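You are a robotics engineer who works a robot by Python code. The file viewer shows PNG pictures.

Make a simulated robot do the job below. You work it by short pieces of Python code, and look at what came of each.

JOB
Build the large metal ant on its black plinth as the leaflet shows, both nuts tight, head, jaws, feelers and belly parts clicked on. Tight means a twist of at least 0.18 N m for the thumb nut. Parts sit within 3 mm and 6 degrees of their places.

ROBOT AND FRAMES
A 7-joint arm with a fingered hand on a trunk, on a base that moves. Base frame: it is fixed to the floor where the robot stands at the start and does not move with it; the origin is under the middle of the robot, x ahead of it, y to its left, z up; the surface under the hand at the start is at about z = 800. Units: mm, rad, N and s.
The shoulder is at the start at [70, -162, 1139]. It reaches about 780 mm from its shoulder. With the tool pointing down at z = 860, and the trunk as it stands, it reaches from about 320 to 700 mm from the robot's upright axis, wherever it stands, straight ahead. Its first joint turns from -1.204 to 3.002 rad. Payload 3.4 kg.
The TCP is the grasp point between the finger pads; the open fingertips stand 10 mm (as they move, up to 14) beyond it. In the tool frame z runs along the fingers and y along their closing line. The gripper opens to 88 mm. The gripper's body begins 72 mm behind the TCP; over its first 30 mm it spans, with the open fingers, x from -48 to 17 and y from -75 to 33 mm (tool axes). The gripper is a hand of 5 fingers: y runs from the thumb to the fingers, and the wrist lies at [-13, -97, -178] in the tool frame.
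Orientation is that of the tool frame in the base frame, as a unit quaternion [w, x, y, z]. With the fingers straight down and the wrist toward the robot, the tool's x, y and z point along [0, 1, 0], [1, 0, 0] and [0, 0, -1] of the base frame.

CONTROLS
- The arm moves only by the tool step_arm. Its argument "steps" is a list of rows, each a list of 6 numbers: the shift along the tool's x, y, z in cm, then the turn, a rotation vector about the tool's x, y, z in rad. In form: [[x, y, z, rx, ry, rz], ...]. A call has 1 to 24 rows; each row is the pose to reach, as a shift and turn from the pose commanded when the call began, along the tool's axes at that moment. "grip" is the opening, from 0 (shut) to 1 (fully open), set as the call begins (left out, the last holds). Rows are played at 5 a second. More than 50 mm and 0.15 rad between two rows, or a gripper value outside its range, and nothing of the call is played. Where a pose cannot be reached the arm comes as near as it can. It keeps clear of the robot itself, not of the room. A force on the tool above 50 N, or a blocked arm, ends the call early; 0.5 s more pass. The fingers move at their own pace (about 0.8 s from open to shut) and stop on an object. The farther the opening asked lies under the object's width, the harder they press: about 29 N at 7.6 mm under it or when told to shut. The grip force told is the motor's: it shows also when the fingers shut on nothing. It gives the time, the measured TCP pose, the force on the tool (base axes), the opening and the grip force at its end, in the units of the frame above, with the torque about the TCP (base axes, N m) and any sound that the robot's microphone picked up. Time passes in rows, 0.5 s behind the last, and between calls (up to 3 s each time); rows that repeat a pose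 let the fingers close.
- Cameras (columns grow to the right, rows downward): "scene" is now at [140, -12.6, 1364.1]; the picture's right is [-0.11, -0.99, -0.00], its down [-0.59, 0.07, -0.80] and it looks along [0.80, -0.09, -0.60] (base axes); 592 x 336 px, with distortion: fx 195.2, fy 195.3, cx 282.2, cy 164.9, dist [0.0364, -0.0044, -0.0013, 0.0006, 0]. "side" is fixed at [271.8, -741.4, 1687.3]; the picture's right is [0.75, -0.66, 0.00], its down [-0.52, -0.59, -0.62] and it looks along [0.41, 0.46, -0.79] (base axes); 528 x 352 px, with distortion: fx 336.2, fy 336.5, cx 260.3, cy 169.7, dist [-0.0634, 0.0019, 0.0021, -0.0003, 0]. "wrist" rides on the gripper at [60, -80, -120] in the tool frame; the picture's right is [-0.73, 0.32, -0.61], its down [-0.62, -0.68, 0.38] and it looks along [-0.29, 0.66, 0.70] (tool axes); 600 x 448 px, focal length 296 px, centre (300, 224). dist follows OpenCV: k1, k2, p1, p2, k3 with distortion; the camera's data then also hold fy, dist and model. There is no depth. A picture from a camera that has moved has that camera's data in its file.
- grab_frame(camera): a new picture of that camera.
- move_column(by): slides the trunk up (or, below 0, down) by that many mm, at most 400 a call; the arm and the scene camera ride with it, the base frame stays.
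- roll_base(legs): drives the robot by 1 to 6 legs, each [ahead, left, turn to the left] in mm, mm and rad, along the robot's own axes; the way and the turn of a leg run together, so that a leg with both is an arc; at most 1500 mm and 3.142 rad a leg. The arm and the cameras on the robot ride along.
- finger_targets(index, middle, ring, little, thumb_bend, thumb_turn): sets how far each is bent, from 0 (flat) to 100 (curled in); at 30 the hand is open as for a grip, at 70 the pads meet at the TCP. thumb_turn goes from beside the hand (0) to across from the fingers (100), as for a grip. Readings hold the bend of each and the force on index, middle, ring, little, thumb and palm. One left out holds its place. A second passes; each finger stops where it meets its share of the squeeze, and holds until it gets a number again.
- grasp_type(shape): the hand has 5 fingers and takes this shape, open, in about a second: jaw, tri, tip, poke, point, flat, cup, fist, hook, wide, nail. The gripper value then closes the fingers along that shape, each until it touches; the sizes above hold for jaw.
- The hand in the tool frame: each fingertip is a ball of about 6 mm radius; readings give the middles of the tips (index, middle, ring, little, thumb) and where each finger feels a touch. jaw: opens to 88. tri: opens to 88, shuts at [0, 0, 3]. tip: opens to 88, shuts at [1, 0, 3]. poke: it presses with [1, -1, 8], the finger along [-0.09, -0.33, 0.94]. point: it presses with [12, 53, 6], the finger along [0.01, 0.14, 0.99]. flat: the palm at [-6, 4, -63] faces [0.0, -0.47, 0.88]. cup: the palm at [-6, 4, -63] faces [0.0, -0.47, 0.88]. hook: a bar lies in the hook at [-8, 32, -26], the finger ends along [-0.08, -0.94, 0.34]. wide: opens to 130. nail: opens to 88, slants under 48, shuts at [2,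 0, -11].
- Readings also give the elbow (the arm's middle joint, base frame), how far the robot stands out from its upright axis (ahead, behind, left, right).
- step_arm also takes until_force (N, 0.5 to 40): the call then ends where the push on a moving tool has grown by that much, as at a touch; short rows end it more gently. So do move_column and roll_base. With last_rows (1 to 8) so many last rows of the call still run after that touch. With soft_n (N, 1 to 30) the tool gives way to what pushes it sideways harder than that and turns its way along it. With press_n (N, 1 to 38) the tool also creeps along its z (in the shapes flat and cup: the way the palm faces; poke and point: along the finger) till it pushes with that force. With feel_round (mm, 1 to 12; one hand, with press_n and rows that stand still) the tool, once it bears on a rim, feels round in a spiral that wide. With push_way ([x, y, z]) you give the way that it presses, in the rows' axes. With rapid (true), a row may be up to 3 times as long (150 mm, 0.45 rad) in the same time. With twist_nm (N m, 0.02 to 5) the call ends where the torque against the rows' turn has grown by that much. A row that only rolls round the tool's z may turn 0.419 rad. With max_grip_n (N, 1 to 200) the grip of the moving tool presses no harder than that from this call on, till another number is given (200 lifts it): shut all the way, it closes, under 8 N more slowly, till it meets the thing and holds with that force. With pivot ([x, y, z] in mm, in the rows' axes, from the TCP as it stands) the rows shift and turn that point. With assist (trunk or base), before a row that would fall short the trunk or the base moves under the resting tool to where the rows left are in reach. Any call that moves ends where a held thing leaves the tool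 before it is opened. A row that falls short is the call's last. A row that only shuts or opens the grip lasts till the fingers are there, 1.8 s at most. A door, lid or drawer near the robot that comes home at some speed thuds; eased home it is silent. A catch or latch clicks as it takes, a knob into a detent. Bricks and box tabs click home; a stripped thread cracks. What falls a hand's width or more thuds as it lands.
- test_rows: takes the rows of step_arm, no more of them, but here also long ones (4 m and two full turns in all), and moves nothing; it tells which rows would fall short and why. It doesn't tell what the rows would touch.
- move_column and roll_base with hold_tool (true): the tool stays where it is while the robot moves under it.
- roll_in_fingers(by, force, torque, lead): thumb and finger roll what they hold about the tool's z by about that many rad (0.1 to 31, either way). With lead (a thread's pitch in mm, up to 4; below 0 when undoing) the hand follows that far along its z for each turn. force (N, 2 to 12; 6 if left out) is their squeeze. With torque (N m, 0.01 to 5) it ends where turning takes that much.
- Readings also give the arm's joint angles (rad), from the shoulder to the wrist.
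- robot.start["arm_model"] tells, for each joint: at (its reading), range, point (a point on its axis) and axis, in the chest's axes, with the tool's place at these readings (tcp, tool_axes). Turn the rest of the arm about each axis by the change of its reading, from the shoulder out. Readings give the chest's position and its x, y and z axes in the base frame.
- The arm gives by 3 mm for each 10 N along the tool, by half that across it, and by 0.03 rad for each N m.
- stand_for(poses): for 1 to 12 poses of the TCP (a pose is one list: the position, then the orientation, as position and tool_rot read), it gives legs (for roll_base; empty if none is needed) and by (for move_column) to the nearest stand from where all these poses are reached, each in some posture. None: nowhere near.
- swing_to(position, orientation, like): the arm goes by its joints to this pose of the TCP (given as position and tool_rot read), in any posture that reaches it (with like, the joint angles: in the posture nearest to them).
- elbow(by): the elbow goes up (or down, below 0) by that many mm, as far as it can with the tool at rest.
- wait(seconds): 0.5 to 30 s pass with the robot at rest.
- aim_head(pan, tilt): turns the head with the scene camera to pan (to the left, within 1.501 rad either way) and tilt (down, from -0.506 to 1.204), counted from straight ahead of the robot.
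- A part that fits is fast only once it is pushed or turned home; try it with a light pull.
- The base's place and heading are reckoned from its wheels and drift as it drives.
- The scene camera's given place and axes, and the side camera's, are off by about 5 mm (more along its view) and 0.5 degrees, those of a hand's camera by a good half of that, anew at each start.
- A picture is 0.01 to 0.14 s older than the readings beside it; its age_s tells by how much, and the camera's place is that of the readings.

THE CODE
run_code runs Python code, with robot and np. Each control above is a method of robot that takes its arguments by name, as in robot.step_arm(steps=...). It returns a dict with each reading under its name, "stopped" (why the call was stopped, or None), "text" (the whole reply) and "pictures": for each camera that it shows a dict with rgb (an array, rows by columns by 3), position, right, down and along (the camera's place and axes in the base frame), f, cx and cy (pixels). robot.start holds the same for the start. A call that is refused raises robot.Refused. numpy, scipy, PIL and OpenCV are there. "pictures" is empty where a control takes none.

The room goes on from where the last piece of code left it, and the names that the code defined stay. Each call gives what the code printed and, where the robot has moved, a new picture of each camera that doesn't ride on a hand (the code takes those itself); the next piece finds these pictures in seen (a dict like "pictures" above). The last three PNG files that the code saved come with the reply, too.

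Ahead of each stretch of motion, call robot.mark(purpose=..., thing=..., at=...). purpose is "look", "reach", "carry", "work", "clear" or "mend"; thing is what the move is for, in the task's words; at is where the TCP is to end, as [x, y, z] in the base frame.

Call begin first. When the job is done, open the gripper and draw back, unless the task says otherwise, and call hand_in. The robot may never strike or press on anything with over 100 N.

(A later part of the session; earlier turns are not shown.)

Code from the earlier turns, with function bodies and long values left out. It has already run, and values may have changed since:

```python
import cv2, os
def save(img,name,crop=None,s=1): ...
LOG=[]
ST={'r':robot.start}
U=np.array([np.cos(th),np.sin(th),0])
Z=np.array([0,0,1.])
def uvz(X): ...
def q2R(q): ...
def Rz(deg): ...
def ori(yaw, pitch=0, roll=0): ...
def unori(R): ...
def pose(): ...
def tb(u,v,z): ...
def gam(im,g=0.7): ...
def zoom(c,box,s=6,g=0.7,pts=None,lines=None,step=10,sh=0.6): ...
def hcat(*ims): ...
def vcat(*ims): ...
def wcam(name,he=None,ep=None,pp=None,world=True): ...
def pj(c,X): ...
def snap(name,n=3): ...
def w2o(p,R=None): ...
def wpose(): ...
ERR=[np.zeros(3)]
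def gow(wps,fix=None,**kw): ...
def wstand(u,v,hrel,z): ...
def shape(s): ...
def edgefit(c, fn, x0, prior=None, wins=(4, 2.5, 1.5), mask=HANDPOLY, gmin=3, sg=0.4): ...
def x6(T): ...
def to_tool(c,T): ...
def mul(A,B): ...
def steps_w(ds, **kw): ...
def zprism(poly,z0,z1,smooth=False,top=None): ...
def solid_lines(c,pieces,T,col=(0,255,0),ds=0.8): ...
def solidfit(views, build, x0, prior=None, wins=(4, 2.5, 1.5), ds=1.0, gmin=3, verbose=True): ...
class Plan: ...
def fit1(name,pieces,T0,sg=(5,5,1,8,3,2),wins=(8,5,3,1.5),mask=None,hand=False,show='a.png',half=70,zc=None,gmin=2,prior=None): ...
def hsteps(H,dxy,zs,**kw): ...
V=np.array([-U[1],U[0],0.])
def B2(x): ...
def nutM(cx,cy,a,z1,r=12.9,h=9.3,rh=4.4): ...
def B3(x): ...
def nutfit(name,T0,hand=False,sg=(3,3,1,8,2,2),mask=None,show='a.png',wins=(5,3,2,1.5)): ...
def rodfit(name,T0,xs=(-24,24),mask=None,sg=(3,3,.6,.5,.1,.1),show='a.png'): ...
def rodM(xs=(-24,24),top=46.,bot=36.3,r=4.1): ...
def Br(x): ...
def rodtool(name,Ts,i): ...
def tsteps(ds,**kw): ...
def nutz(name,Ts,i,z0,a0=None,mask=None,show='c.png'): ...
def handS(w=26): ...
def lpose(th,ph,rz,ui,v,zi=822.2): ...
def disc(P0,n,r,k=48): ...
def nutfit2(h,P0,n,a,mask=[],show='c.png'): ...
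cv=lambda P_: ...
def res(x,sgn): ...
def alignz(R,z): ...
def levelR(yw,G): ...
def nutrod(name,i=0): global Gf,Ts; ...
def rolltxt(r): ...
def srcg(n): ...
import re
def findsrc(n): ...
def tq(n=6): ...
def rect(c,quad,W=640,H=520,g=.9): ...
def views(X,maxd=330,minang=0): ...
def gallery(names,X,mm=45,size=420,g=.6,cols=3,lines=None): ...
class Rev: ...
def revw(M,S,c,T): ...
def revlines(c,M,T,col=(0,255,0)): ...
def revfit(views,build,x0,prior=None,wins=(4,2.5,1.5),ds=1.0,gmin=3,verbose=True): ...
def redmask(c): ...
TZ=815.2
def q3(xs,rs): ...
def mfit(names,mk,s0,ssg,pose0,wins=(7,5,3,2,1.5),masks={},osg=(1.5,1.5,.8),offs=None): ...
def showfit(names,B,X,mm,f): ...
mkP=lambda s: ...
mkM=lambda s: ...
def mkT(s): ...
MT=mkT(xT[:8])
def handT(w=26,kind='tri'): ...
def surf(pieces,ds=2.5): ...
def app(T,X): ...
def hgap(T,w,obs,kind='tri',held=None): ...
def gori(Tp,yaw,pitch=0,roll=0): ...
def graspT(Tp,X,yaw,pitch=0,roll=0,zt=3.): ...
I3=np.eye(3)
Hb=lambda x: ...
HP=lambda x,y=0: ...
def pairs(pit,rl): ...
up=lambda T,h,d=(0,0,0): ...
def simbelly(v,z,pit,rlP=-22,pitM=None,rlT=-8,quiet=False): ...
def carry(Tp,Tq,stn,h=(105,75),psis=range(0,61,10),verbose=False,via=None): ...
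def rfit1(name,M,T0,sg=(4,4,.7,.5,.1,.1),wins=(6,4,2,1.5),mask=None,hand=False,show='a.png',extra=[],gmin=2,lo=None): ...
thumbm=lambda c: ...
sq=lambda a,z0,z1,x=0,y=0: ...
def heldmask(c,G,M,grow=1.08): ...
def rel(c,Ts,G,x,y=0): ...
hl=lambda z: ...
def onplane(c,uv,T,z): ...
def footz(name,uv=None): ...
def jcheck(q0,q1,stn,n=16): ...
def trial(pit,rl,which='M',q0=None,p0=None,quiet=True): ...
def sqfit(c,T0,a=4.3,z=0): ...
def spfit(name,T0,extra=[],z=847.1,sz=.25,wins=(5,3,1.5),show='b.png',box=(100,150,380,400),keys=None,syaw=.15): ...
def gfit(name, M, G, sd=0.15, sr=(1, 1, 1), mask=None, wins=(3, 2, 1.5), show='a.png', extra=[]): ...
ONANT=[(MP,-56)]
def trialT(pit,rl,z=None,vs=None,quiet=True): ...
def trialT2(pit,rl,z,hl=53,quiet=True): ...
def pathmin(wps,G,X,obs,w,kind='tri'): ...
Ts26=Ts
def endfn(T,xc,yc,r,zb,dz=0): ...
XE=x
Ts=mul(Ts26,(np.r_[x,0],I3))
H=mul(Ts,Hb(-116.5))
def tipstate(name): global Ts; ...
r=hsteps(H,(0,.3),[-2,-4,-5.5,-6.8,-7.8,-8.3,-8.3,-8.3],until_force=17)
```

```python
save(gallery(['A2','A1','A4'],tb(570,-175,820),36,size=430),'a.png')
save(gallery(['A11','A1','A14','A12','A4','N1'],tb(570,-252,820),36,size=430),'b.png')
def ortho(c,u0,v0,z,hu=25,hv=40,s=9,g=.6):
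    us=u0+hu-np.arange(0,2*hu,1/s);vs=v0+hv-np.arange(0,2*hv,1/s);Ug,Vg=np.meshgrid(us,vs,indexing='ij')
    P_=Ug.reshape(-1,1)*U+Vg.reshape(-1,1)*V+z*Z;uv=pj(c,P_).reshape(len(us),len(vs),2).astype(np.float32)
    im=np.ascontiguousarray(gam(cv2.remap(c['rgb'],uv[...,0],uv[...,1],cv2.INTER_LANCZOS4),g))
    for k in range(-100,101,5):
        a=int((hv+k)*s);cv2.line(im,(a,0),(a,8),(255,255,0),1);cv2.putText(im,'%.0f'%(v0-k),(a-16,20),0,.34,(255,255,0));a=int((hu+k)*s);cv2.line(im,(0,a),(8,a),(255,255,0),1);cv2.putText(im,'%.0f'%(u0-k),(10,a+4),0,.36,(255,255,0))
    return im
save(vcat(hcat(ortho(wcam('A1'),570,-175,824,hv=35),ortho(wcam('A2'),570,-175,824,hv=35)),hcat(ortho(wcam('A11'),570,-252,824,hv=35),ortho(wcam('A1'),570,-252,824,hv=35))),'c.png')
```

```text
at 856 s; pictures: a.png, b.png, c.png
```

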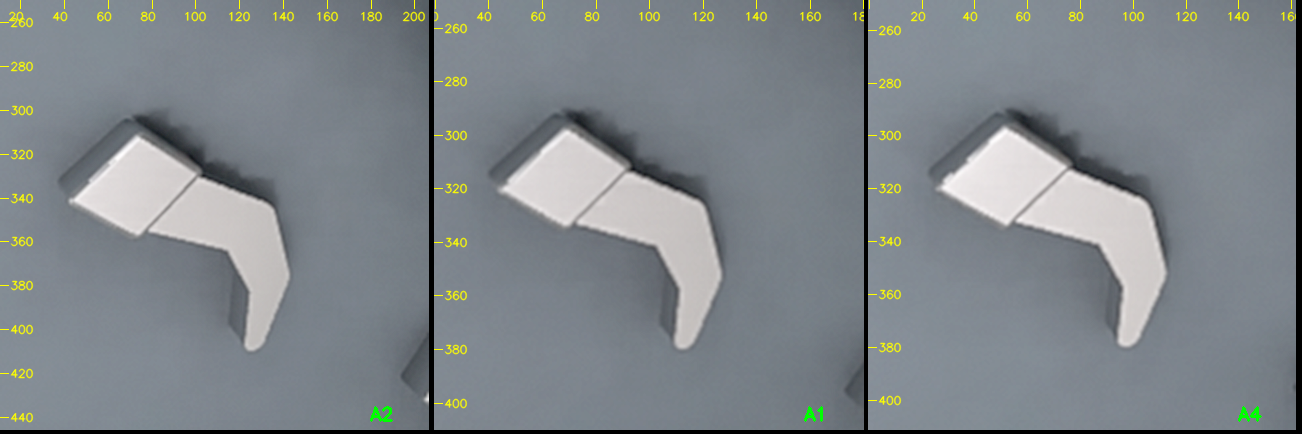

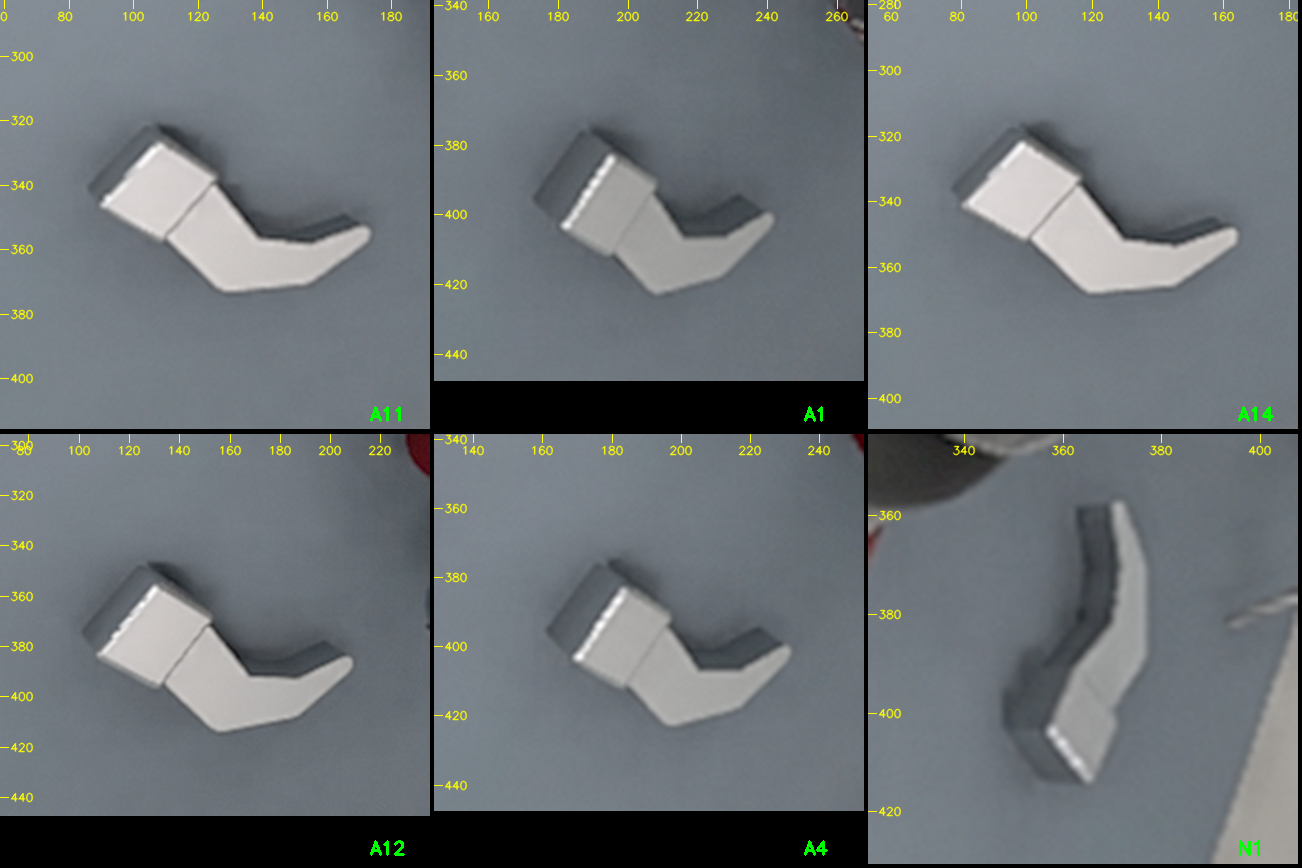

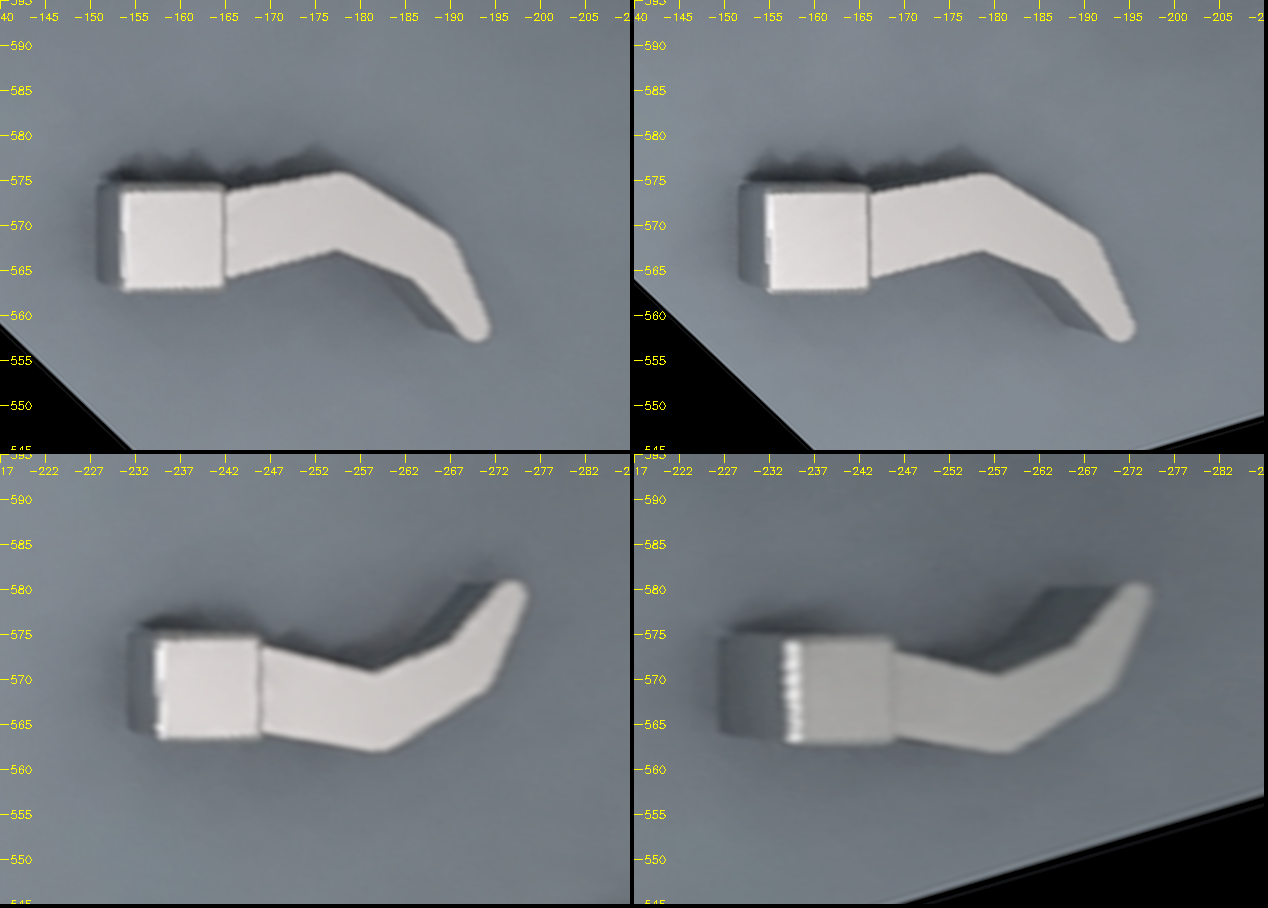

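```python
def jawM(sg,s=(6,9,1.2,8.2),peg=0):
    a,hh,z0,z1=s[:4];P=np.array(s[4:]).reshape(-1,2) if len(s)>4 else np.array([(5,0),(19,7.2),(31.3,.2),(35.3,-9.8),(32.6,-11.2),(27,-4.5),(18.5,-1.3),(-4.6,0)])
    f=lambda L:[(x,sg*y) for x,y in (L if sg>0 else L[::-1])]
    out=[zprism([(-a,-a),(a,-a),(a,a),(-a,a)],0,hh),zprism(f([(a,P[7,0]),tuple(P[6]),tuple(P[1]),(a,P[0,0])]),z0,z1),zprism(f([tuple(P[6]),tuple(P[5]),tuple(P[2]),tuple(P[1])]),z0,z1),zprism(f([tuple(P[5]),tuple(P[4]),tuple(P[3]),tuple(P[2])]),z0,z1)]
    return out+([sq(2.8,-peg,0)] if peg else [])
vw=[('A1',1),('A2',1),('A4',1),('A11',-1),('A12',-1),('A1',-1),('A4',-1),('A14',-1)]
s0=np.array([6,9,1.2,8.2,5,0,19,7.2,31.3,.2,35.3,-9.8,32.6,-11.2,27,-4.5,18.5,-1.3,-4.6,0]);ns=len(s0)
x0=np.r_[s0,np.ravel([[568.7,-159.3,0,0] if sg>0 else [569,-240,0,0] for n,sg in vw])]
def build(x): return [(jawM(sg,x[:ns]),(tb(x[ns+4*i],x[ns+4*i+1],TZ+x[ns+4*i+2]),Rz(-100.5+x[ns+4*i+3]))) for i,(n,sg) in enumerate(vw)]
xJ=solidfit([(wcam(n),[]) for n,sg in vw],build,x0,lambda x:(x-x0)/np.r_[[1]*ns,np.tile([2,2,.5,1],len(vw))],wins=(4,2.5,1.5),verbose=False)
print(xJ[:ns].round(2),xJ[ns:].reshape(-1,4).round(1));B=build(xJ)
ims=[]
for i in (1,0,3,5):
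    c_=wcam(vw[i][0]);uv=pj(c_,app(B[i][1],(14,0,4)));hf=30*296/np.linalg.norm(B[i][1][0]-c_['position'])*1.25;im=zoom(c_,(uv[0]-hf,uv[1]-hf*.8,uv[0]+hf,uv[1]+hf*.8),300/hf,g=.6,step=20,lines=solid_lines(c_,*B[i]));ims.append(cv2.resize(im,(600,480)))
save(vcat(hcat(*ims[:2]),hcat(*ims[2:])),'a.png')
```

```text
[  5.59  10.     0.44   9.16   4.76  -0.    19.75   7.07  31.49  -0.05  35.98 -10.95  33.23 -11.71  26.38  -4.17  18.3   -1.63  -4.72  -0.  ] [[ 568.8 -158.5    0.1   -0. ]
 [ 568.7 -159.7   -0.     0.3]
 [ 569.7 -159.9    0.1    0.7]
 [ 569.1 -239.4    0.    -0.4]
 [ 568.4 -239.1   -0.    -0.6]
 [ 568.8 -238.6   -0.2    0.1]
 [ 569.9 -240.4    0.2    0.2]
 [ 568.6 -239.4   -0.1   -0.2]]
at 856 s; pictures: a.png
```

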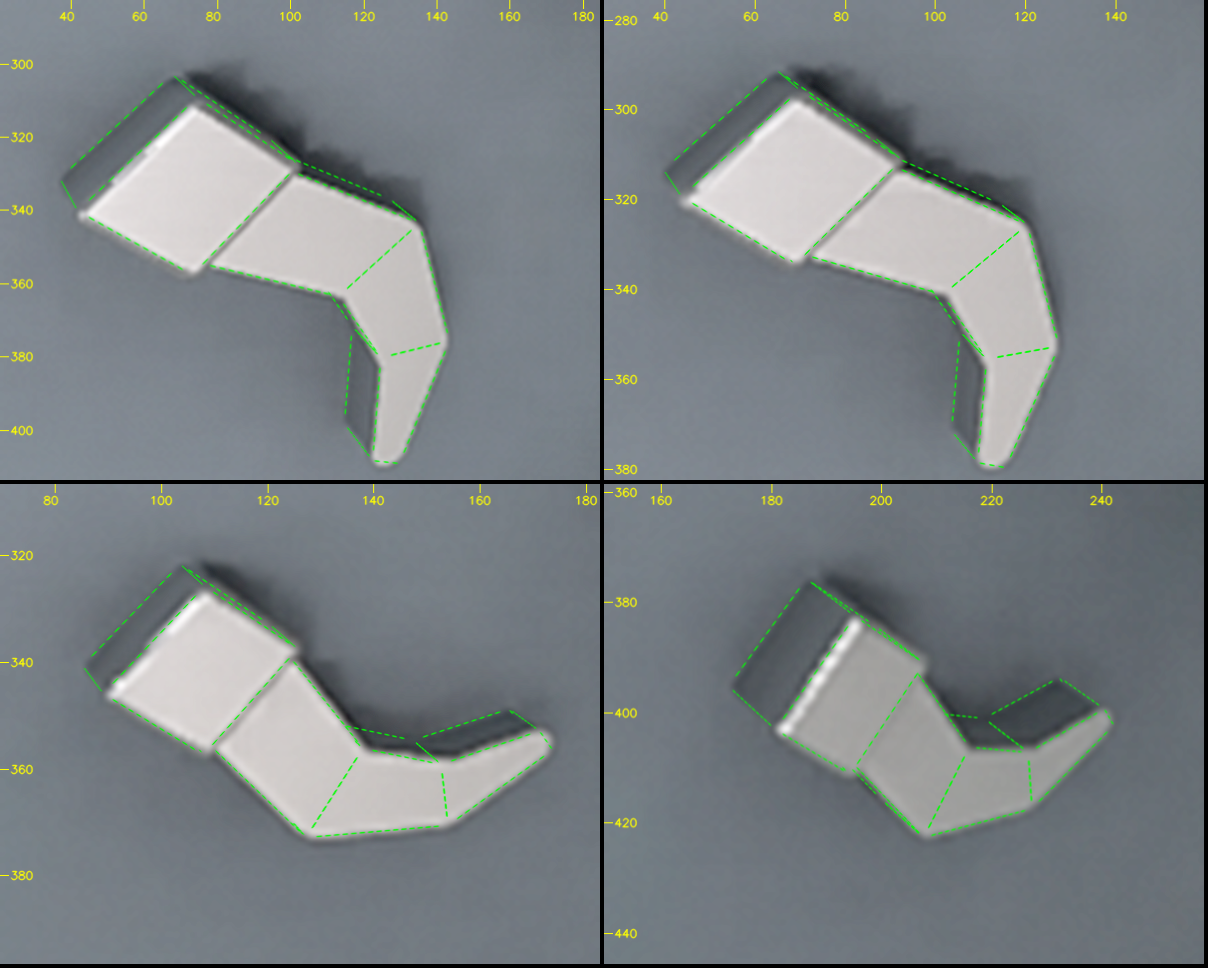

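```python
sJ=xJ[:ns].copy();sJ[0]=5.65;JM={1:jawM(1,sJ),-1:jawM(-1,sJ)}
TJ={1:(tb(569,-159.2,TZ),Rz(-100.4)),-1:(tb(569,-239.4,TZ),Rz(-100.5))};TH0=(tb(638.5,-140,TZ),Rz(-100.4))
HJ=lambda sg,T=None:mul(Ts if T is None else T,(np.array([113,14*sg,0.]),I3))
def simrest(pit,rl,pitH=-10,rlH=-15,vs=None,quiet=False):
    pl=Plan();p,R=pl.pose();res=[]
    def st(wps,l): pl.go(wps,l,quiet=quiet);res.append((pl.o[:,0].all(),round(pl.o[:,1].min()),round(pl.o[:,2].min(),2),round(pl.o[:,3].min(),2)))
    st([(p+[0,0,55],R),(tb(655,150,960),ori(4,-12,-18)),(tb(640,0,935),ori(-2,-8,rl))],'away')
    if vs is not None: pl.stn[:2]=wstand(30,vs,64,0)[:2]
    for sg in (1,-1):
        A=[graspT(T,(0,0,7.7),90,pit,rl,4.6) for T in (TJ[sg],HJ(sg))]
        st([up(A[0],70,tb(15,30,0)),up(A[0],30),A[0]],'pick');st([up(A[0],55),up(A[1],45,tb(-10,-40,0)),up(A[1],25),A[1]],'place');st([up(A[1],45)],'up')
    A=[graspT(T,(0,0,20),90,pitH,rlH) for T in (TH0,mul(Ts,Hb(76)))]
    st([up(A[0],60),A[0]],'pickH');st([up(A[0],70),up(A[1],45),A[1]],'placeH')
    return np.array(res,float)
simrest(-4,-12);simrest(-4,-12,vs=-90)
```

```text
away     ok clr  29 mg 0.16 |q6| 0.77 [ 0.28  2.21 -0.97  1.98 -1.86  0.77 -1.84] psi 42 clr 47 [640.   0. 935.] [ -2.  -8. -12.]
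pick     ok clr  -9 mg 0.14 |q6| 0.65 [ 0.83  2.24 -1.91  2.14 -2.72  0.69 -1.3 ] psi 34 clr 30 [ 569. -158.  827.] [-10.  -4. -12.]
place    ok clr   9 mg 0.15 |q6| 0.40 [-0.06  1.89 -0.73  1.51 -1.93  0.54 -2.09] psi 42 clr 50 [738.  30. 859.] [  9.  -4. -12.]
up       ok clr  51 mg 0.56 |q6| 0.54 [-0.02  2.01 -0.76  1.55 -1.76  0.54 -2.2 ] psi 40 clr 75 [738.  30. 904.] [  9.  -4. -12.]
pick     ok clr  34 mg 0.14 |q6| 0.41 [ 0.98  2.37 -2.09  1.97 -2.72  0.46 -1.5 ] psi 34 clr 96 [ 569. -238.  827.] [-10.  -4. -12.]
place    ok clr  36 mg 0.14 |q6| 0.34 [-0.08  1.99 -0.83  1.66 -2.08  0.47 -1.83] psi 34 clr 46 [712.  20. 859.] [  9.  -4. -12.]
up       ok clr  47 mg 0.43 |q6| 0.41 [-0.09  2.13 -0.85  1.69 -1.87  0.41 -1.95] psi 30 clr 69 [712.  20. 904.] [  9.  -4. -12.]
pickH    ok clr  36 mg 0.31 |q6| 0.35 [ 0.27  2.1  -1.47  1.84 -2.22  0.44 -1.53] psi 21 clr 36 [ 639. -139.  838.] [-10. -10. -15.]
placeH   ok clr  36 mg 0.26 |q6| 0.31 [-0.44  2.08 -0.52  1.55 -1.67  0.51 -2.11] psi 29 clr 66 [713.  60. 870.] [  9. -10. -15.]
away     ok clr  29 mg 0.16 |q6| 0.77 [ 0.28  2.21 -0.97  1.98 -1.86  0.77 -1.84] psi 42 clr 47 [640.   0. 935.] [ -2.  -8. -12.]
pick     ok clr   2 mg 0.23 |q6| 0.77 [ 0.51  2.08 -1.55  2.23 -2.63  0.86 -1.12] psi 33 clr 30 [ 569. -158.  827.] [-10.  -4. -12.]
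place    ok clr   9 mg 0.24 |q6| 0.73 [ 0.07  1.46 -0.22  1.43 -2.22  1.12 -2.34] psi 87 clr 36 [738.  30. 859.] [  9.  -4. -12.]
up       ok clr  36 mg 0.26 |q6| 1.12 [ 0.07  1.56 -0.19  1.47 -2.12  1.15 -2.35] psi 84 clr 46 [738.  30. 904.] [  9.  -4. -12.]
pick     ok clr  34 mg 0.11 |q6| 0.62 [ 0.76  2.22 -1.88  2.14 -2.75  0.67 -1.23] psi 31 clr 96 [ 569. -238.  827.] [-10.  -4. -12.]
place    ok clr  36 mg 0.12 |q6| 0.60 [-0.14  1.72 -0.34  1.59 -2.1   0.9  -2.04] psi 63 clr 39 [712.  20. 859.] [  9.  -4. -12.]
up       ok clr  39 mg 0.52 |q6| 0.88 [-0.07  1.86 -0.42  1.62 -1.97  0.88 -2.08] psi 58 clr 57 [712.  20. 904.] [  9.  -4. -12.]
pickH    ok clr  46 mg 0.41 |q6| 0.68 [ 0.19  2.03 -1.17  1.89 -2.12  0.69 -1.56] psi 33 clr 47 [ 639. -139.  838.] [-10. -10. -15.]
placeH   ok clr  46 mg 0.38 |q6| 0.68 [-0.75  1.95  0.12  1.43 -1.78  0.86 -2.14] psi 50 clr 54 [713.  60. 870.] [  9. -10. -15.]
at 856 s; pictures: none, as the robot has not moved
```

```python
def simjaw(sg,pit,rl,q0,quiet=True,first=False):
    pl=Plan(q0);p,R=pl.pose();res=[]
    def st(wps,l): pl.go(wps,l,quiet=quiet);res.append((pl.o[:,0].all(),round(pl.o[:,1].min()),round(pl.o[:,2].min(),2),round(pl.o[:,3].min(),2)))
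    A=[graspT(T,(0,0,7.7),90,pit,rl,4.6) for T in (TJ[sg],HJ(sg))]
    st(([(p+[0,0,55],R),(tb(660,150,960),ori(4,-12,-18))] if first else [(p+[0,0,40],R)])+[(tb(670,-40,925),ori(-2,-8,rl)),up(A[0],70,tb(40,-5,0)),up(A[0],28,tb(3,0,0)),A[0]],'pick')
    st([up(A[0],22),up(A[0],62,tb(35,0,0)),(tb(680,-70,905),ori(-3,pit,rl)),up(A[1],38,tb(-5,-25,0)),up(A[1],22),A[1]],'place')
    return np.array(res,float).tolist(),pl.q
for rl in (8,0,-6,-12):
    o,q=simjaw(1,-4.5,rl,None,first=True);print(rl,o,q.round(2))
    for rl2 in (0,-8,-16): print('     ',rl2,simjaw(-1,-4.5,rl2,q)[0])
```

```text
8 [[1.0, 29.0, 0.1, 0.12], [1.0, 50.0, 0.1, 0.17]] [ 0.71  1.81 -1.33  1.38 -1.38  0.46 -2.66]
      0 [[1.0, 51.0, 0.1, 0.14], [1.0, 51.0, 0.1, 0.02]]
      -8 [[1.0, 51.0, 0.1, 0.31], [1.0, 36.0, 0.1, 0.33]]
      -16 [[1.0, 41.0, 0.14, 0.47], [1.0, 26.0, 0.15, 0.52]]
0 [[1.0, 29.0, 0.16, 0.32], [1.0, 47.0, 0.16, 0.34]] [ 0.41  1.83 -1.08  1.44 -1.63  0.49 -2.41]
      0 [[1.0, 48.0, 0.14, 0.1], [1.0, 59.0, 0.22, 0.0]]
      -8 [[1.0, 48.0, 0.1, 0.26], [1.0, 37.0, 0.1, 0.32]]
      -16 [[1.0, 41.0, 0.16, 0.42], [1.0, 30.0, 0.17, 0.47]]
-6 [[1.0, 29.0, 0.16, 0.42], [1.0, 42.0, 0.21, 0.45]] [ 0.31  1.82 -0.97  1.47 -1.81  0.57 -2.28]
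      0 [[1.0, 45.0, 0.14, 0.09], [1.0, 59.0, 0.22, 0.0]]
      -8 [[1.0, 45.0, 0.11, 0.25], [1.0, 37.0, 0.11, 0.31]]
      -16 [[1.0, 41.0, 0.16, 0.42], [1.0, 31.0, 0.17, 0.46]]
-12 [[1.0, 29.0, 0.16, 0.52], [1.0, 27.0, 0.21, 0.55]] [ 0.24  1.81 -0.88  1.5  -1.96  0.68 -2.2 ]
      0 [[1.0, 42.0, 0.14, 0.09], [1.0, 59.0, 0.22, 0.0]]
      -8 [[1.0, 42.0, 0.11, 0.25], [1.0, 37.0, 0.11, 0.31]]
      -16 [[1.0, 41.0, 0.17, 0.42], [1.0, 31.0, 0.17, 0.46]]
at 856 s; pictures: none, as the robot has not moved
```

```python
PJ,RJ=-4.5,-6
J0=graspT(TJ[1],(0,0,7.7),90,PJ,RJ,4.6);p,R=wpose()
robot.mark(purpose='clear',thing='belly tip',at=[float(a) for a in w2o(p+[0,0,55])]);ERR[0]=np.zeros(3)
r=gow([(p+[0,0,-1.6],R,.7),(p+[0,0,22],R,8),(p+[0,0,56],R,14)],grip=0.76,fix=0)
c=snap('A31');x=edgefit(c,lambda x:endfn(Ts26,XE[0]+x[0],XE[1]+x[1],XE[2],XE[3]),[0,0],lambda x:x/4,wins=(4,2,1.5),mask=heldmask(c,to_tool(c,mul(Ts26,Hb(-115.6))),MT,1.0),gmin=1.5)
save(zoom(c,(120,170,400,440),4,step=20,lines=sum([revlines(c,M_,mul(Ts26,Hb(x_))) for M_,x_ in ONANT],[])),'b.png')
robot.mark(purpose='reach',thing='left jaw',at=[float(a) for a in w2o(J0[0])])
r=gow([(tb(660,150,962),ori(4,-12,-18)),(tb(670,-40,930),ori(-2,-8,RJ)),up(J0,75,tb(40,-5,0))],fix=0)
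shape('tip')
r=gow([up(J0,48,tb(12,0,0)),up(J0,26)+(12,)],grip=0.27,fix=0)
c=snap('J1');TJ1=fit1('J1',JM[1],TJ[1],sg=(4,4,.5,1,.1,.1),wins=(7,4,2,1.5));print(uvz(TJ1[0]),r['fingertips'])
```

```text
t 859.8 F [0.1, 0.0, -0.2] T [-0.02, -0.03, 0.01] w 66.7 ff 0.0 [0.1, 0.0, 0.0, 0.0, 0.0, 0.0] q [-0.838, 2.346, 0.192, 1.443, -1.517, 1.021, -2.063]
   world [683.33 114.82 929.8 ] [  9.23 -12.19 -22.7 ] err [-0.6 -1.2  2.5] psi 38 clear 56
edgefit n 0 median nan x [0. 0.] sd [8. 8.]
t 863.7 F [-0.2, -0.1, 0.2] T [0.02, -0.02, 0.01] w 66.7 ff 0.0 [0.0, 0.0, 0.0, 0.0, 0.1, 0.0] q [0.696, 2.402, -1.674, 2.032, -2.206, 0.429, -1.702]
   world [ 566.17 -272.36  904.6 ] [-10.79  -4.21  -5.59] err [-2.15  1.7   2.14] psi 36 clear 45
tip 87.3 [[-0.6, 50.0, 1.4], [-6.5, -2.3, -37.6], [-21.2, -6.3, -46.9], [-31.4, -6.9, -51.9], [-0.4, -50.1, 0.7]]
t 866.3 F [0.2, 0.0, -0.3] T [0.01, -0.01, 0.01] w 20.4 ff 0.1 [0.0, 0.0, 0.1, 0.1, 0.0, 0.0] q [0.949, 2.372, -1.881, 2.14, -2.51, 0.599, -1.557]
   world [ 529.2 -262.3  851.6] [-10.37  -4.82  -6.29] err [-0.8  -0.61 -1.86] psi 42 clear 37
solidfit n [73] median 0.17 
  x [ 528.26 -262.36  815.3  -100.34   -0.      0.  ] 
  sd [0.21 0.29 0.48 0.76 0.1  0.1 ]
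[ 567.79 -159.72  815.3 ] [[-0.2, 15.6, 3.1], [-7.0, -3.1, -40.1], [-21.2, -6.3, -46.9], [-31.4, -6.9, -51.9], [-0.2, -17.1, 1.6]]
at 866 s; pictures: scene, side, b.png, a.png
```

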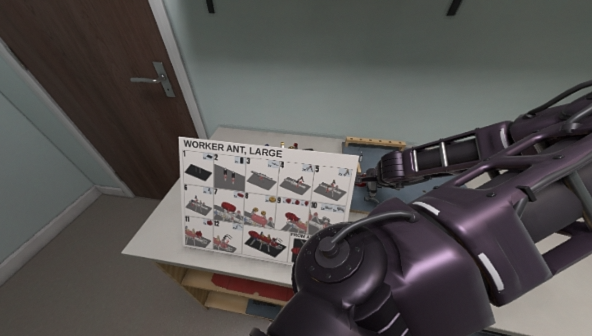

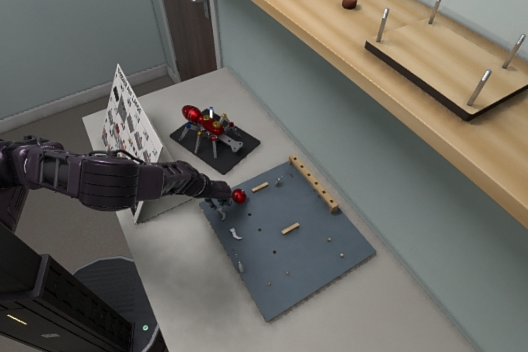

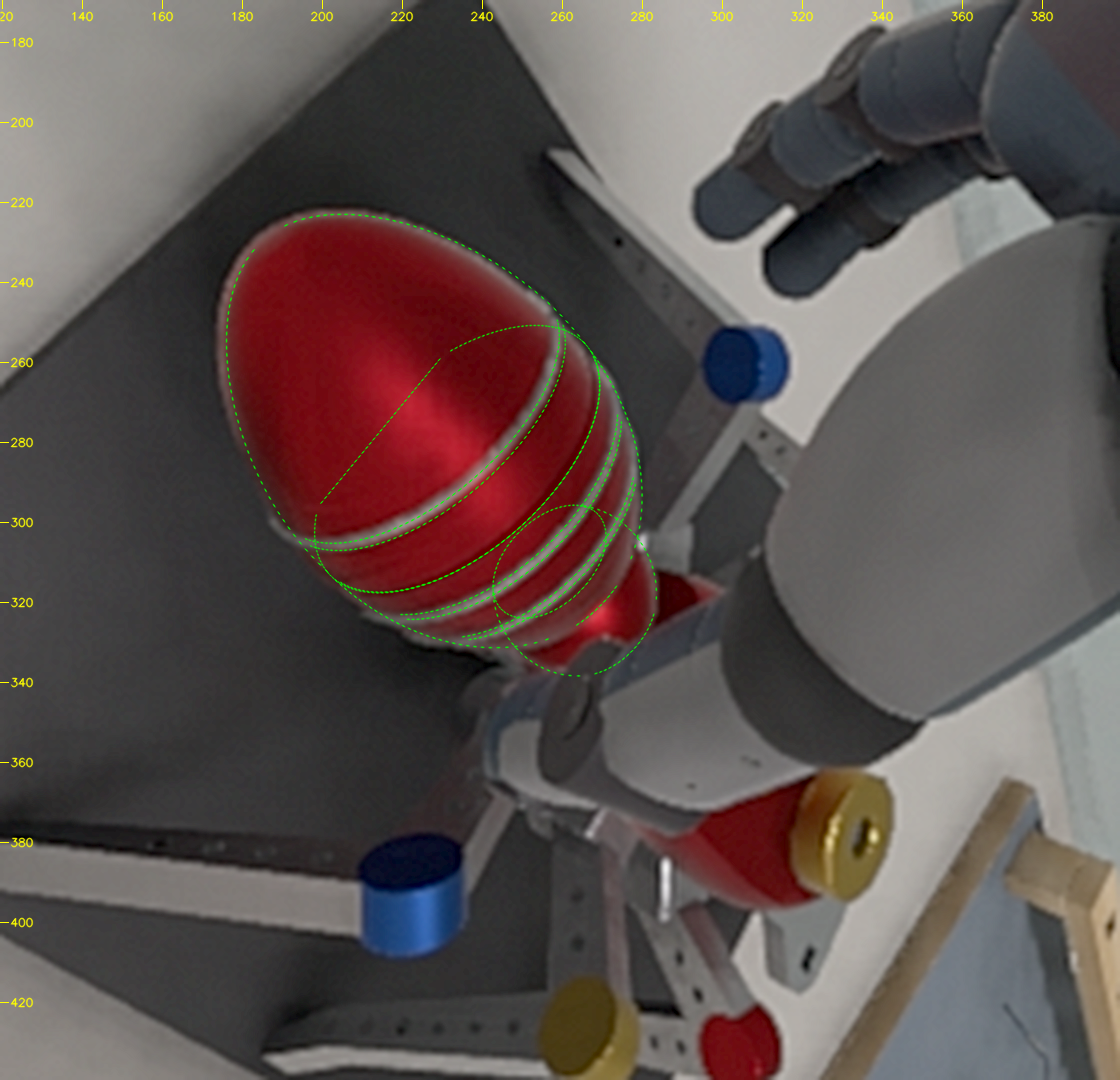

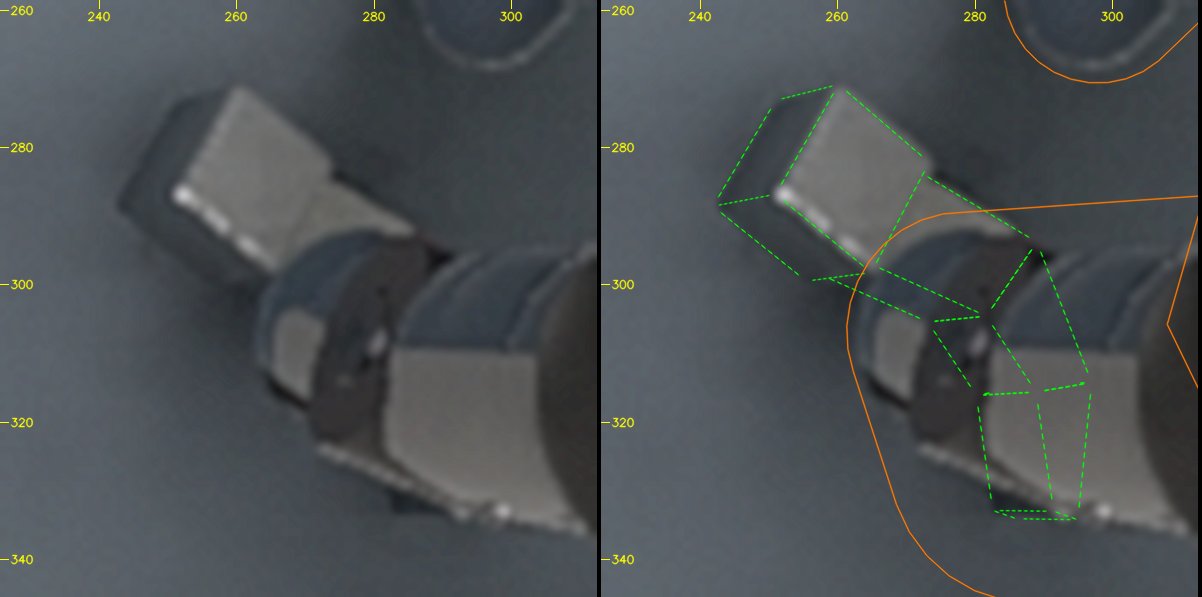

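```python
J0=graspT(TJ1,(0,0.2,7.7),90,PJ,RJ,4.6);p,R=wpose();d=J0[0]-p+R@[0.2,0.7,0]*[1,1,0];print(d)
r=steps_w([d*[.5,.5,.2],d*[1,1,.5],d*[1,1,.75],d*[1,1,.88],d*[1,1,.95],d,d+[0,0,-1],d+[0,0,-2]],until_force=3.5)
c=snap('J2');TJ2=fit1('J2',JM[1],TJ1,sg=(4,4,1,1,.1,.1),wins=(5,3,2,1.5));print(uvz(TJ2[0]),to_tool(c,(app(TJ2,(0,0,7.7)),I3))[0],r['fingertips'])
```

```text
[  0.41   0.38 -24.04]
t 868.8 F [0.3, -0.5, 1.7] T [-0.01, -0.04, 0.01] w 22.6 ff 0.0 [1.7, 0.0, 0.0, 0.0, 0.0, 0.0] q [1.031, 2.321, -1.97, 2.103, -2.59, 0.62, -1.517]
   > touch: [[2.0, 18.9, 10.2], -, -, -, -]
   > stopped in row 8: the force on the tool changed by as much as was asked; the commanded pose now lies on the row's line, as far along as the tool got
   moved [  1.81  -0.35 -25.4 ] world [ 531.01 -262.65  826.2 ] [-10.35  -4.58  -6.18] clear 47
solidfit n [59] median 0.31 
  x [ 528.78 -261.88  815.53 -101.03    0.      0.  ] 
  sd [0.43 0.58 0.89 0.71 0.1  0.1 ]
[ 568.21 -159.15  815.53] [ 0.7  -2.09  3.09] [[0.3, 18.4, 3.7], [-7.4, -3.2, -38.8], [-21.2, -6.3, -46.9], [-31.4, -6.9, -51.9], [0.1, -17.8, 2.3]]
at 869 s; pictures: scene, side, a.png
```

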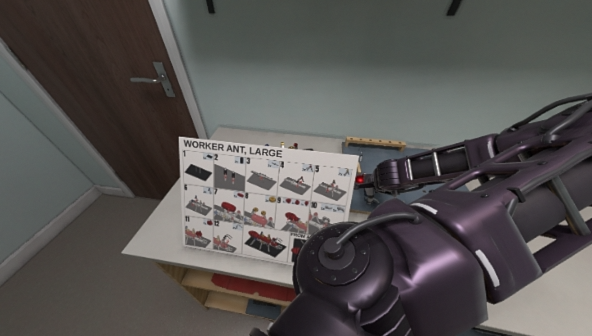

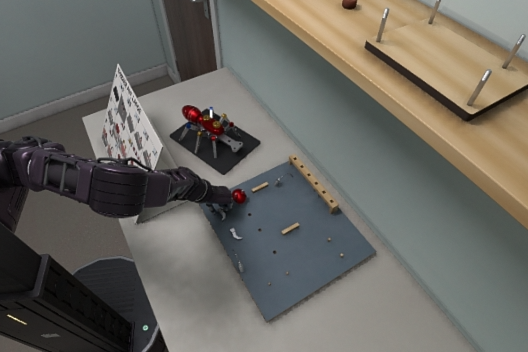

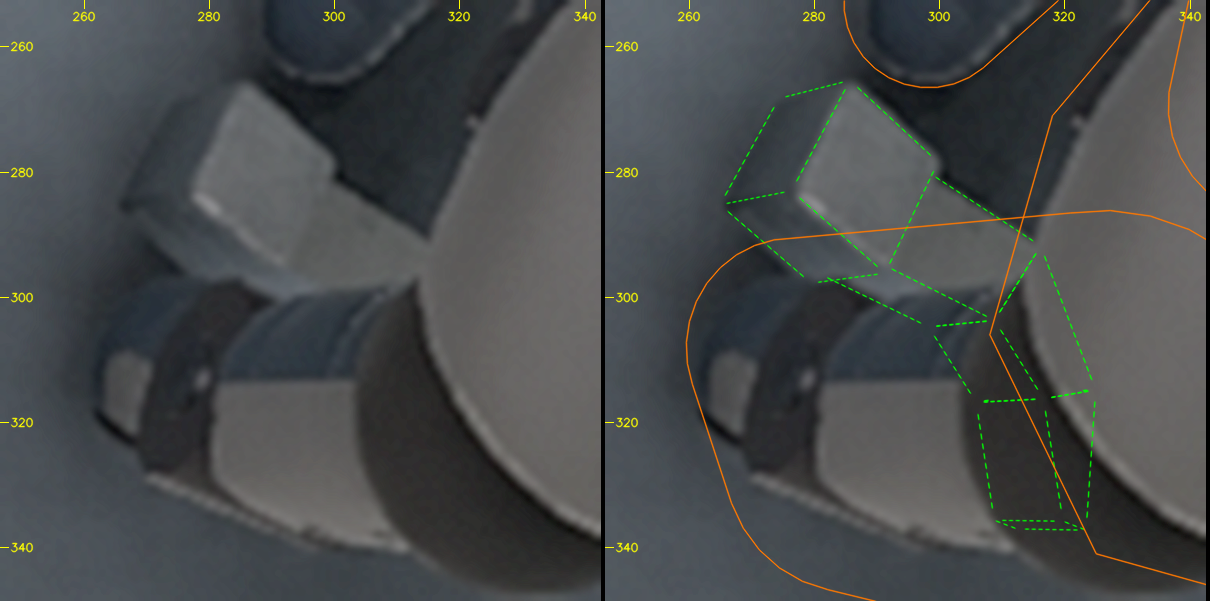

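```python
p,R=wpose();d=R@[.4,-1.9,0];d[2]=1.1
r=steps_w([d]*6,grip=0.,max_grip_n=12);print(r['fingertips'])
c=snap('J3');thumb2=lambda c:[np.array([[258,300],[270,287],[292,286],[314,290],[318,275],[345,243],[400,220],[420,360],[258,345]])]
TJ3=fit1('J3',JM[1],TJ2,sg=(3,3,.7,2,2,2),wins=(4,2,1.5),mask=thumb2(c));GJ=to_tool(c,TJ3);print(x6(GJ),app(GJ,(0,0,7.7)))
```

```text
t 870.5 F [3.0, 1.5, 3.9] T [0.04, 0.03, -0.02] w 5.9 ff 4.7 [12.1, 0.1, 0.1, 0.2, 11.1, 0.0] q [1.025, 2.328, -1.96, 2.115, -2.587, 0.623, -1.517]
   > mean force: [1.66, 0.05, 1.52]
   > touch: [[1.6, 5.4, 4.1], -, -, -, [-0.8, -7.5, 5.8]]
   moved [-1.58  3.26  3.6 ] world [ 529.43 -259.39  829.8 ] [-10.18  -4.61  -6.02] clear 45
[[0.9, 8.3, 3.9], [-7.8, -2.7, -44.6], [-20.9, -5.5, -52.0], [-30.1, -7.3, -56.5], [-0.8, -10.5, 2.1]]
solidfit n [38] median 0.34 
  x [ 527.78 -262.15  815.65  -98.4    -0.71    0.13] 
  sd [0.44 0.49 0.68 1.24 1.28 1.88]
[  -1.51    0.     14.43  178.27   -5.16 -175.08] [-2.22 -0.64  6.79]
at 871 s; pictures: scene, side, a.png
```

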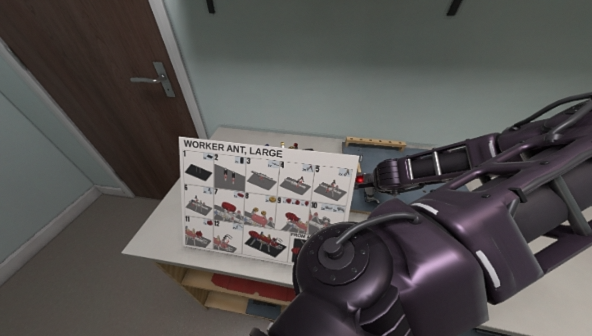

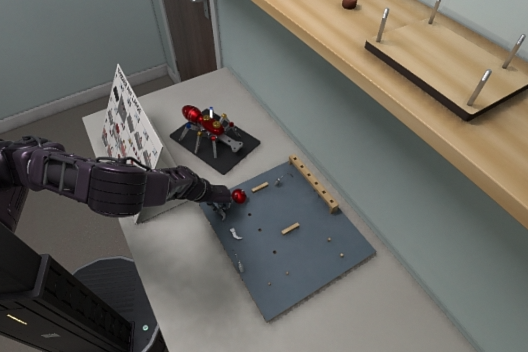

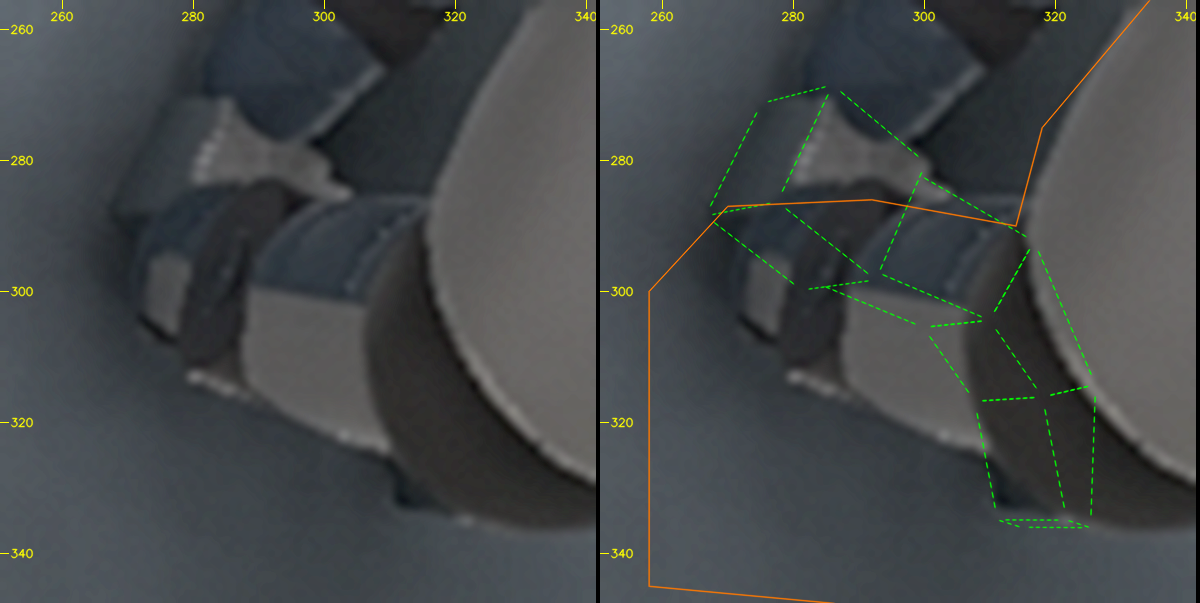

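```python
print(ST['r'].keys())
for i,(tag,r_) in enumerate(LOG):
    m=re.search(r'touch: (.*)',r_.get('text',''))
    if m and r_.get('shape') in('tip','nail','tri'):
        last=m.group(1).split('-, ')[-1] if '-, ' in m.group(1) else ''
        try: t=eval(last[:-1])
        except Exception: continue
        if isinstance(t,list) and t[2]>5.5: print(i,r_['time_s'],r_['shape'],r_['gripper_width'],t,r_['fingertips'][4],r_['finger forces'],r_['position'][2],unori(q2R(r_['tool_rot'])).round())
```

```text
dict_keys(['stopped', 'text', 'time_s', 'position', 'tool_rot', 'force', 'mean force', 'ft_torque', 'gripper_width', 'finger_force', 'shape', 'bend', 'finger forces', 'fingertips', 'touch', 'joint angles', 'elbow', "joints allow a turn about the tool's z of", 'trunk travel left (down, up)', 'robot x, y, heading', 'stands out', 'chest position', 'chest axes', 'head pan, tilt', 'pictures'])
51 116.1 tri 61.0 [2.9, -42.7, 8.8] [0.6, -38.3, 2.2] [4.2, 0.6, 0.1, 0.0, 5.9, 0.0] 809.0 [59.  0. -0.]
126 260.7 tri 21.3 [0.5, -14.3, 7.9] [0.4, -17.3, 1.5] [4.1, 1.3, 0.0, 0.0, 0.4, 0.0] 822.9 [82.  2.  0.]
190 400.8 tip 34.6 [-4.2, -25.2, 9.3] [1.3, -23.1, 2.5] [0.5, 0.0, 0.0, 0.0, 3.2, 0.1] 823.7 [-102.    0.   46.]
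194 406.9 tip 38.7 [-4.3, -28.9, 9.6] [0.0, -27.3, 2.0] [0.0, 0.1, 0.0, 0.1, 1.1, 0.1] 823.8 [-102.    0.   46.]
304 870.5 tip 5.9 [-0.8, -7.5, 5.8] [-0.8, -10.5, 2.1] [12.1, 0.1, 0.1, 0.2, 11.1, 0.0] 829.8 [-12.  -5.  -6.]
at 871 s; pictures: none, as the robot has not moved
```

```python
PJ=3.0
J0=graspT(TJ3,(0,0,7),90,PJ,RJ,3.);J0=(J0[0],ori(-10.5,PJ,RJ))
pl=Plan();pl.go([J0]);A=[J0,graspT(HJ(1),(0,0,7),90,PJ,RJ,3.)]
pl.go([up(A[0],22),up(A[0],62,tb(45,0,0)),(tb(690,-80,905),ori(-3,0,RJ)),up(A[1],38,tb(-5,-25,0)),up(A[1],22),A[1]])
p,R=wpose();print(J0[0]-p)
robot.mark(purpose='mend',thing='left jaw',at=[float(a) for a in w2o(J0[0])]);ERR[0]=np.zeros(3)
if pl.o[:,0].all() and pl.o[:,1].min()>18:
    r=gow([(p+[-.6,-1,0.3],ori(-10.4,-2,RJ),2,.03),(p+[-.6,-1,0.3],J0[1],2,.04)],grip=0.26,fix=0)
    c=snap('J4');TJ4=fit1('J4',JM[1],TJ2,sg=(3,3,.5,1.5,.3,.3),wins=(4,2,1.5));print(uvz(TJ4[0]),to_tool(c,(app(TJ4,(0,0,7.)),I3))[0],r['fingertips'])
```

```text
go       ok clr  41 mg 0.10 |q6| 0.63 [ 1.35  2.46 -2.1   2.17 -2.76  0.77 -1.61] psi 58 clr 41 [ 567. -159.  826.] [-11.   3.  -6.]
go       ok clr  28 mg 0.10 |q6| 0.61 [ 0.88  1.81 -1.44  1.59 -2.2   0.61 -2.04] psi 60 clr 28 [738.  29. 857.] [ 9.  3. -6.]
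[-1.77 -2.3  -4.18]
t 872.7 F [0.6, 0.2, -1.0] T [-0.01, 0.04, -0.01] w 24.2 ff 0.0 [0.0, 0.0, 0.1, 0.0, 0.0, 0.1] q [1.203, 2.398, -2.072, 2.18, -2.831, 0.735, -1.436]
   world [ 528.42 -262.82  828.4 ] [-10.6    2.85  -6.14] err [-0.47 -2.42 -1.7 ] psi 50 clear 39
solidfit n [74] median 0.34 
  x [ 528.68 -263.12  815.81  -99.79   -0.03    0.03] 
  sd [0.33 0.37 0.48 0.76 0.29 0.3 ]
[ 568.34 -160.39  815.81] [0.35 0.04 5.59] [[-0.2, 18.4, 2.9], [-7.2, -3.3, -39.9], [-20.7, -5.9, -46.8], [-30.4, -6.9, -52.0], [-0.9, -18.6, 1.9]]
at 873 s; pictures: scene, side, a.png
```

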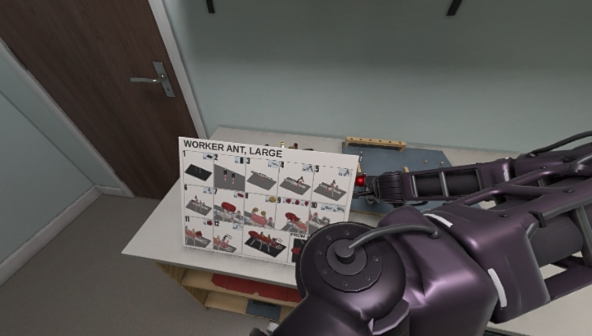

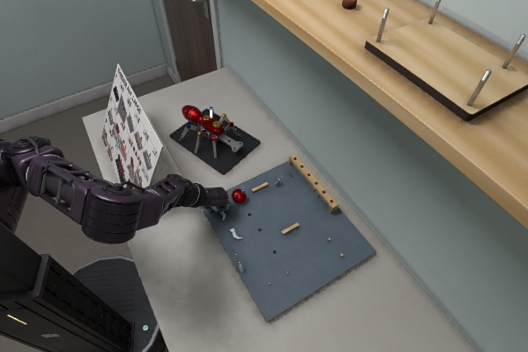

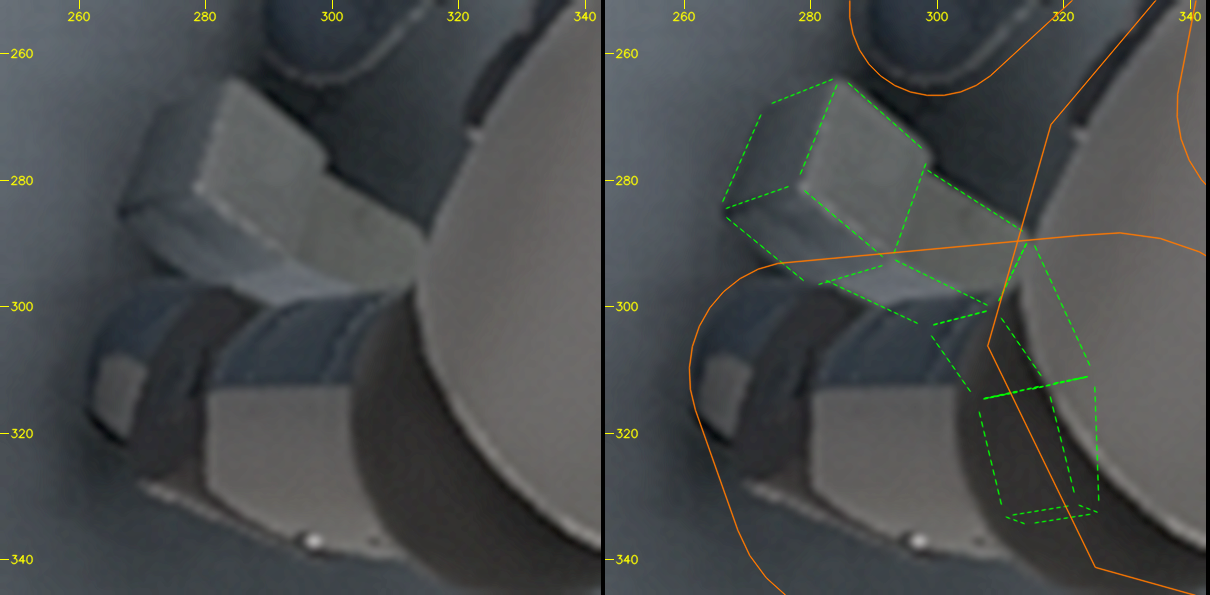

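```python
robot.mark(purpose='reach',thing='left jaw',at=[float(a) for a in pose()[0]-[0,0,3]])
r=steps_w([(0,0,-z) for z in (1,2,2.8,3.5)],until_force=3.5)
c=snap('J5');TJ5=fit1('J5',JM[1],TJ4,sg=(3,3,.5,1.5,.3,.3),wins=(4,2,1.5));print(uvz(TJ5[0]),to_tool(c,(app(TJ5,(0,0,7.)),I3))[0],r['fingertips'])
```

```text
t 874.5 F [0.3, -0.2, 3.0] T [0.01, 0.03, 0.0] w 21.7 ff 0.0 [0.0, 0.1, 0.0, 0.0, 3.2, 0.1] q [1.206, 2.393, -2.077, 2.173, -2.833, 0.733, -1.435]
   > touch: [-, -, -, -, [2.8, -20.8, 10.8]]
   > stopped in row 4: the force on the tool changed by as much as was asked; the commanded pose now lies on the row's line, as far along as the tool got
   moved [ 1.37  1.33 -2.6 ] world [ 529.78 -261.48  825.8 ] [-10.52   2.85  -6.15] clear 41
solidfit n [65] median 0.34 
  x [ 528.78 -261.24  815.93  -99.23   -0.08    0.05] 
  sd [0.34 0.37 0.48 0.81 0.29 0.3 ]
[ 568.09 -158.52  815.93] [ 0.37 -1.18  2.79] [[-0.2, 18.4, 2.9], [-7.2, -3.3, -39.9], [-20.7, -5.9, -46.8], [-30.4, -6.9, -52.0], [0.1, -17.9, 2.9]]
at 874 s; pictures: scene, side, a.png
```

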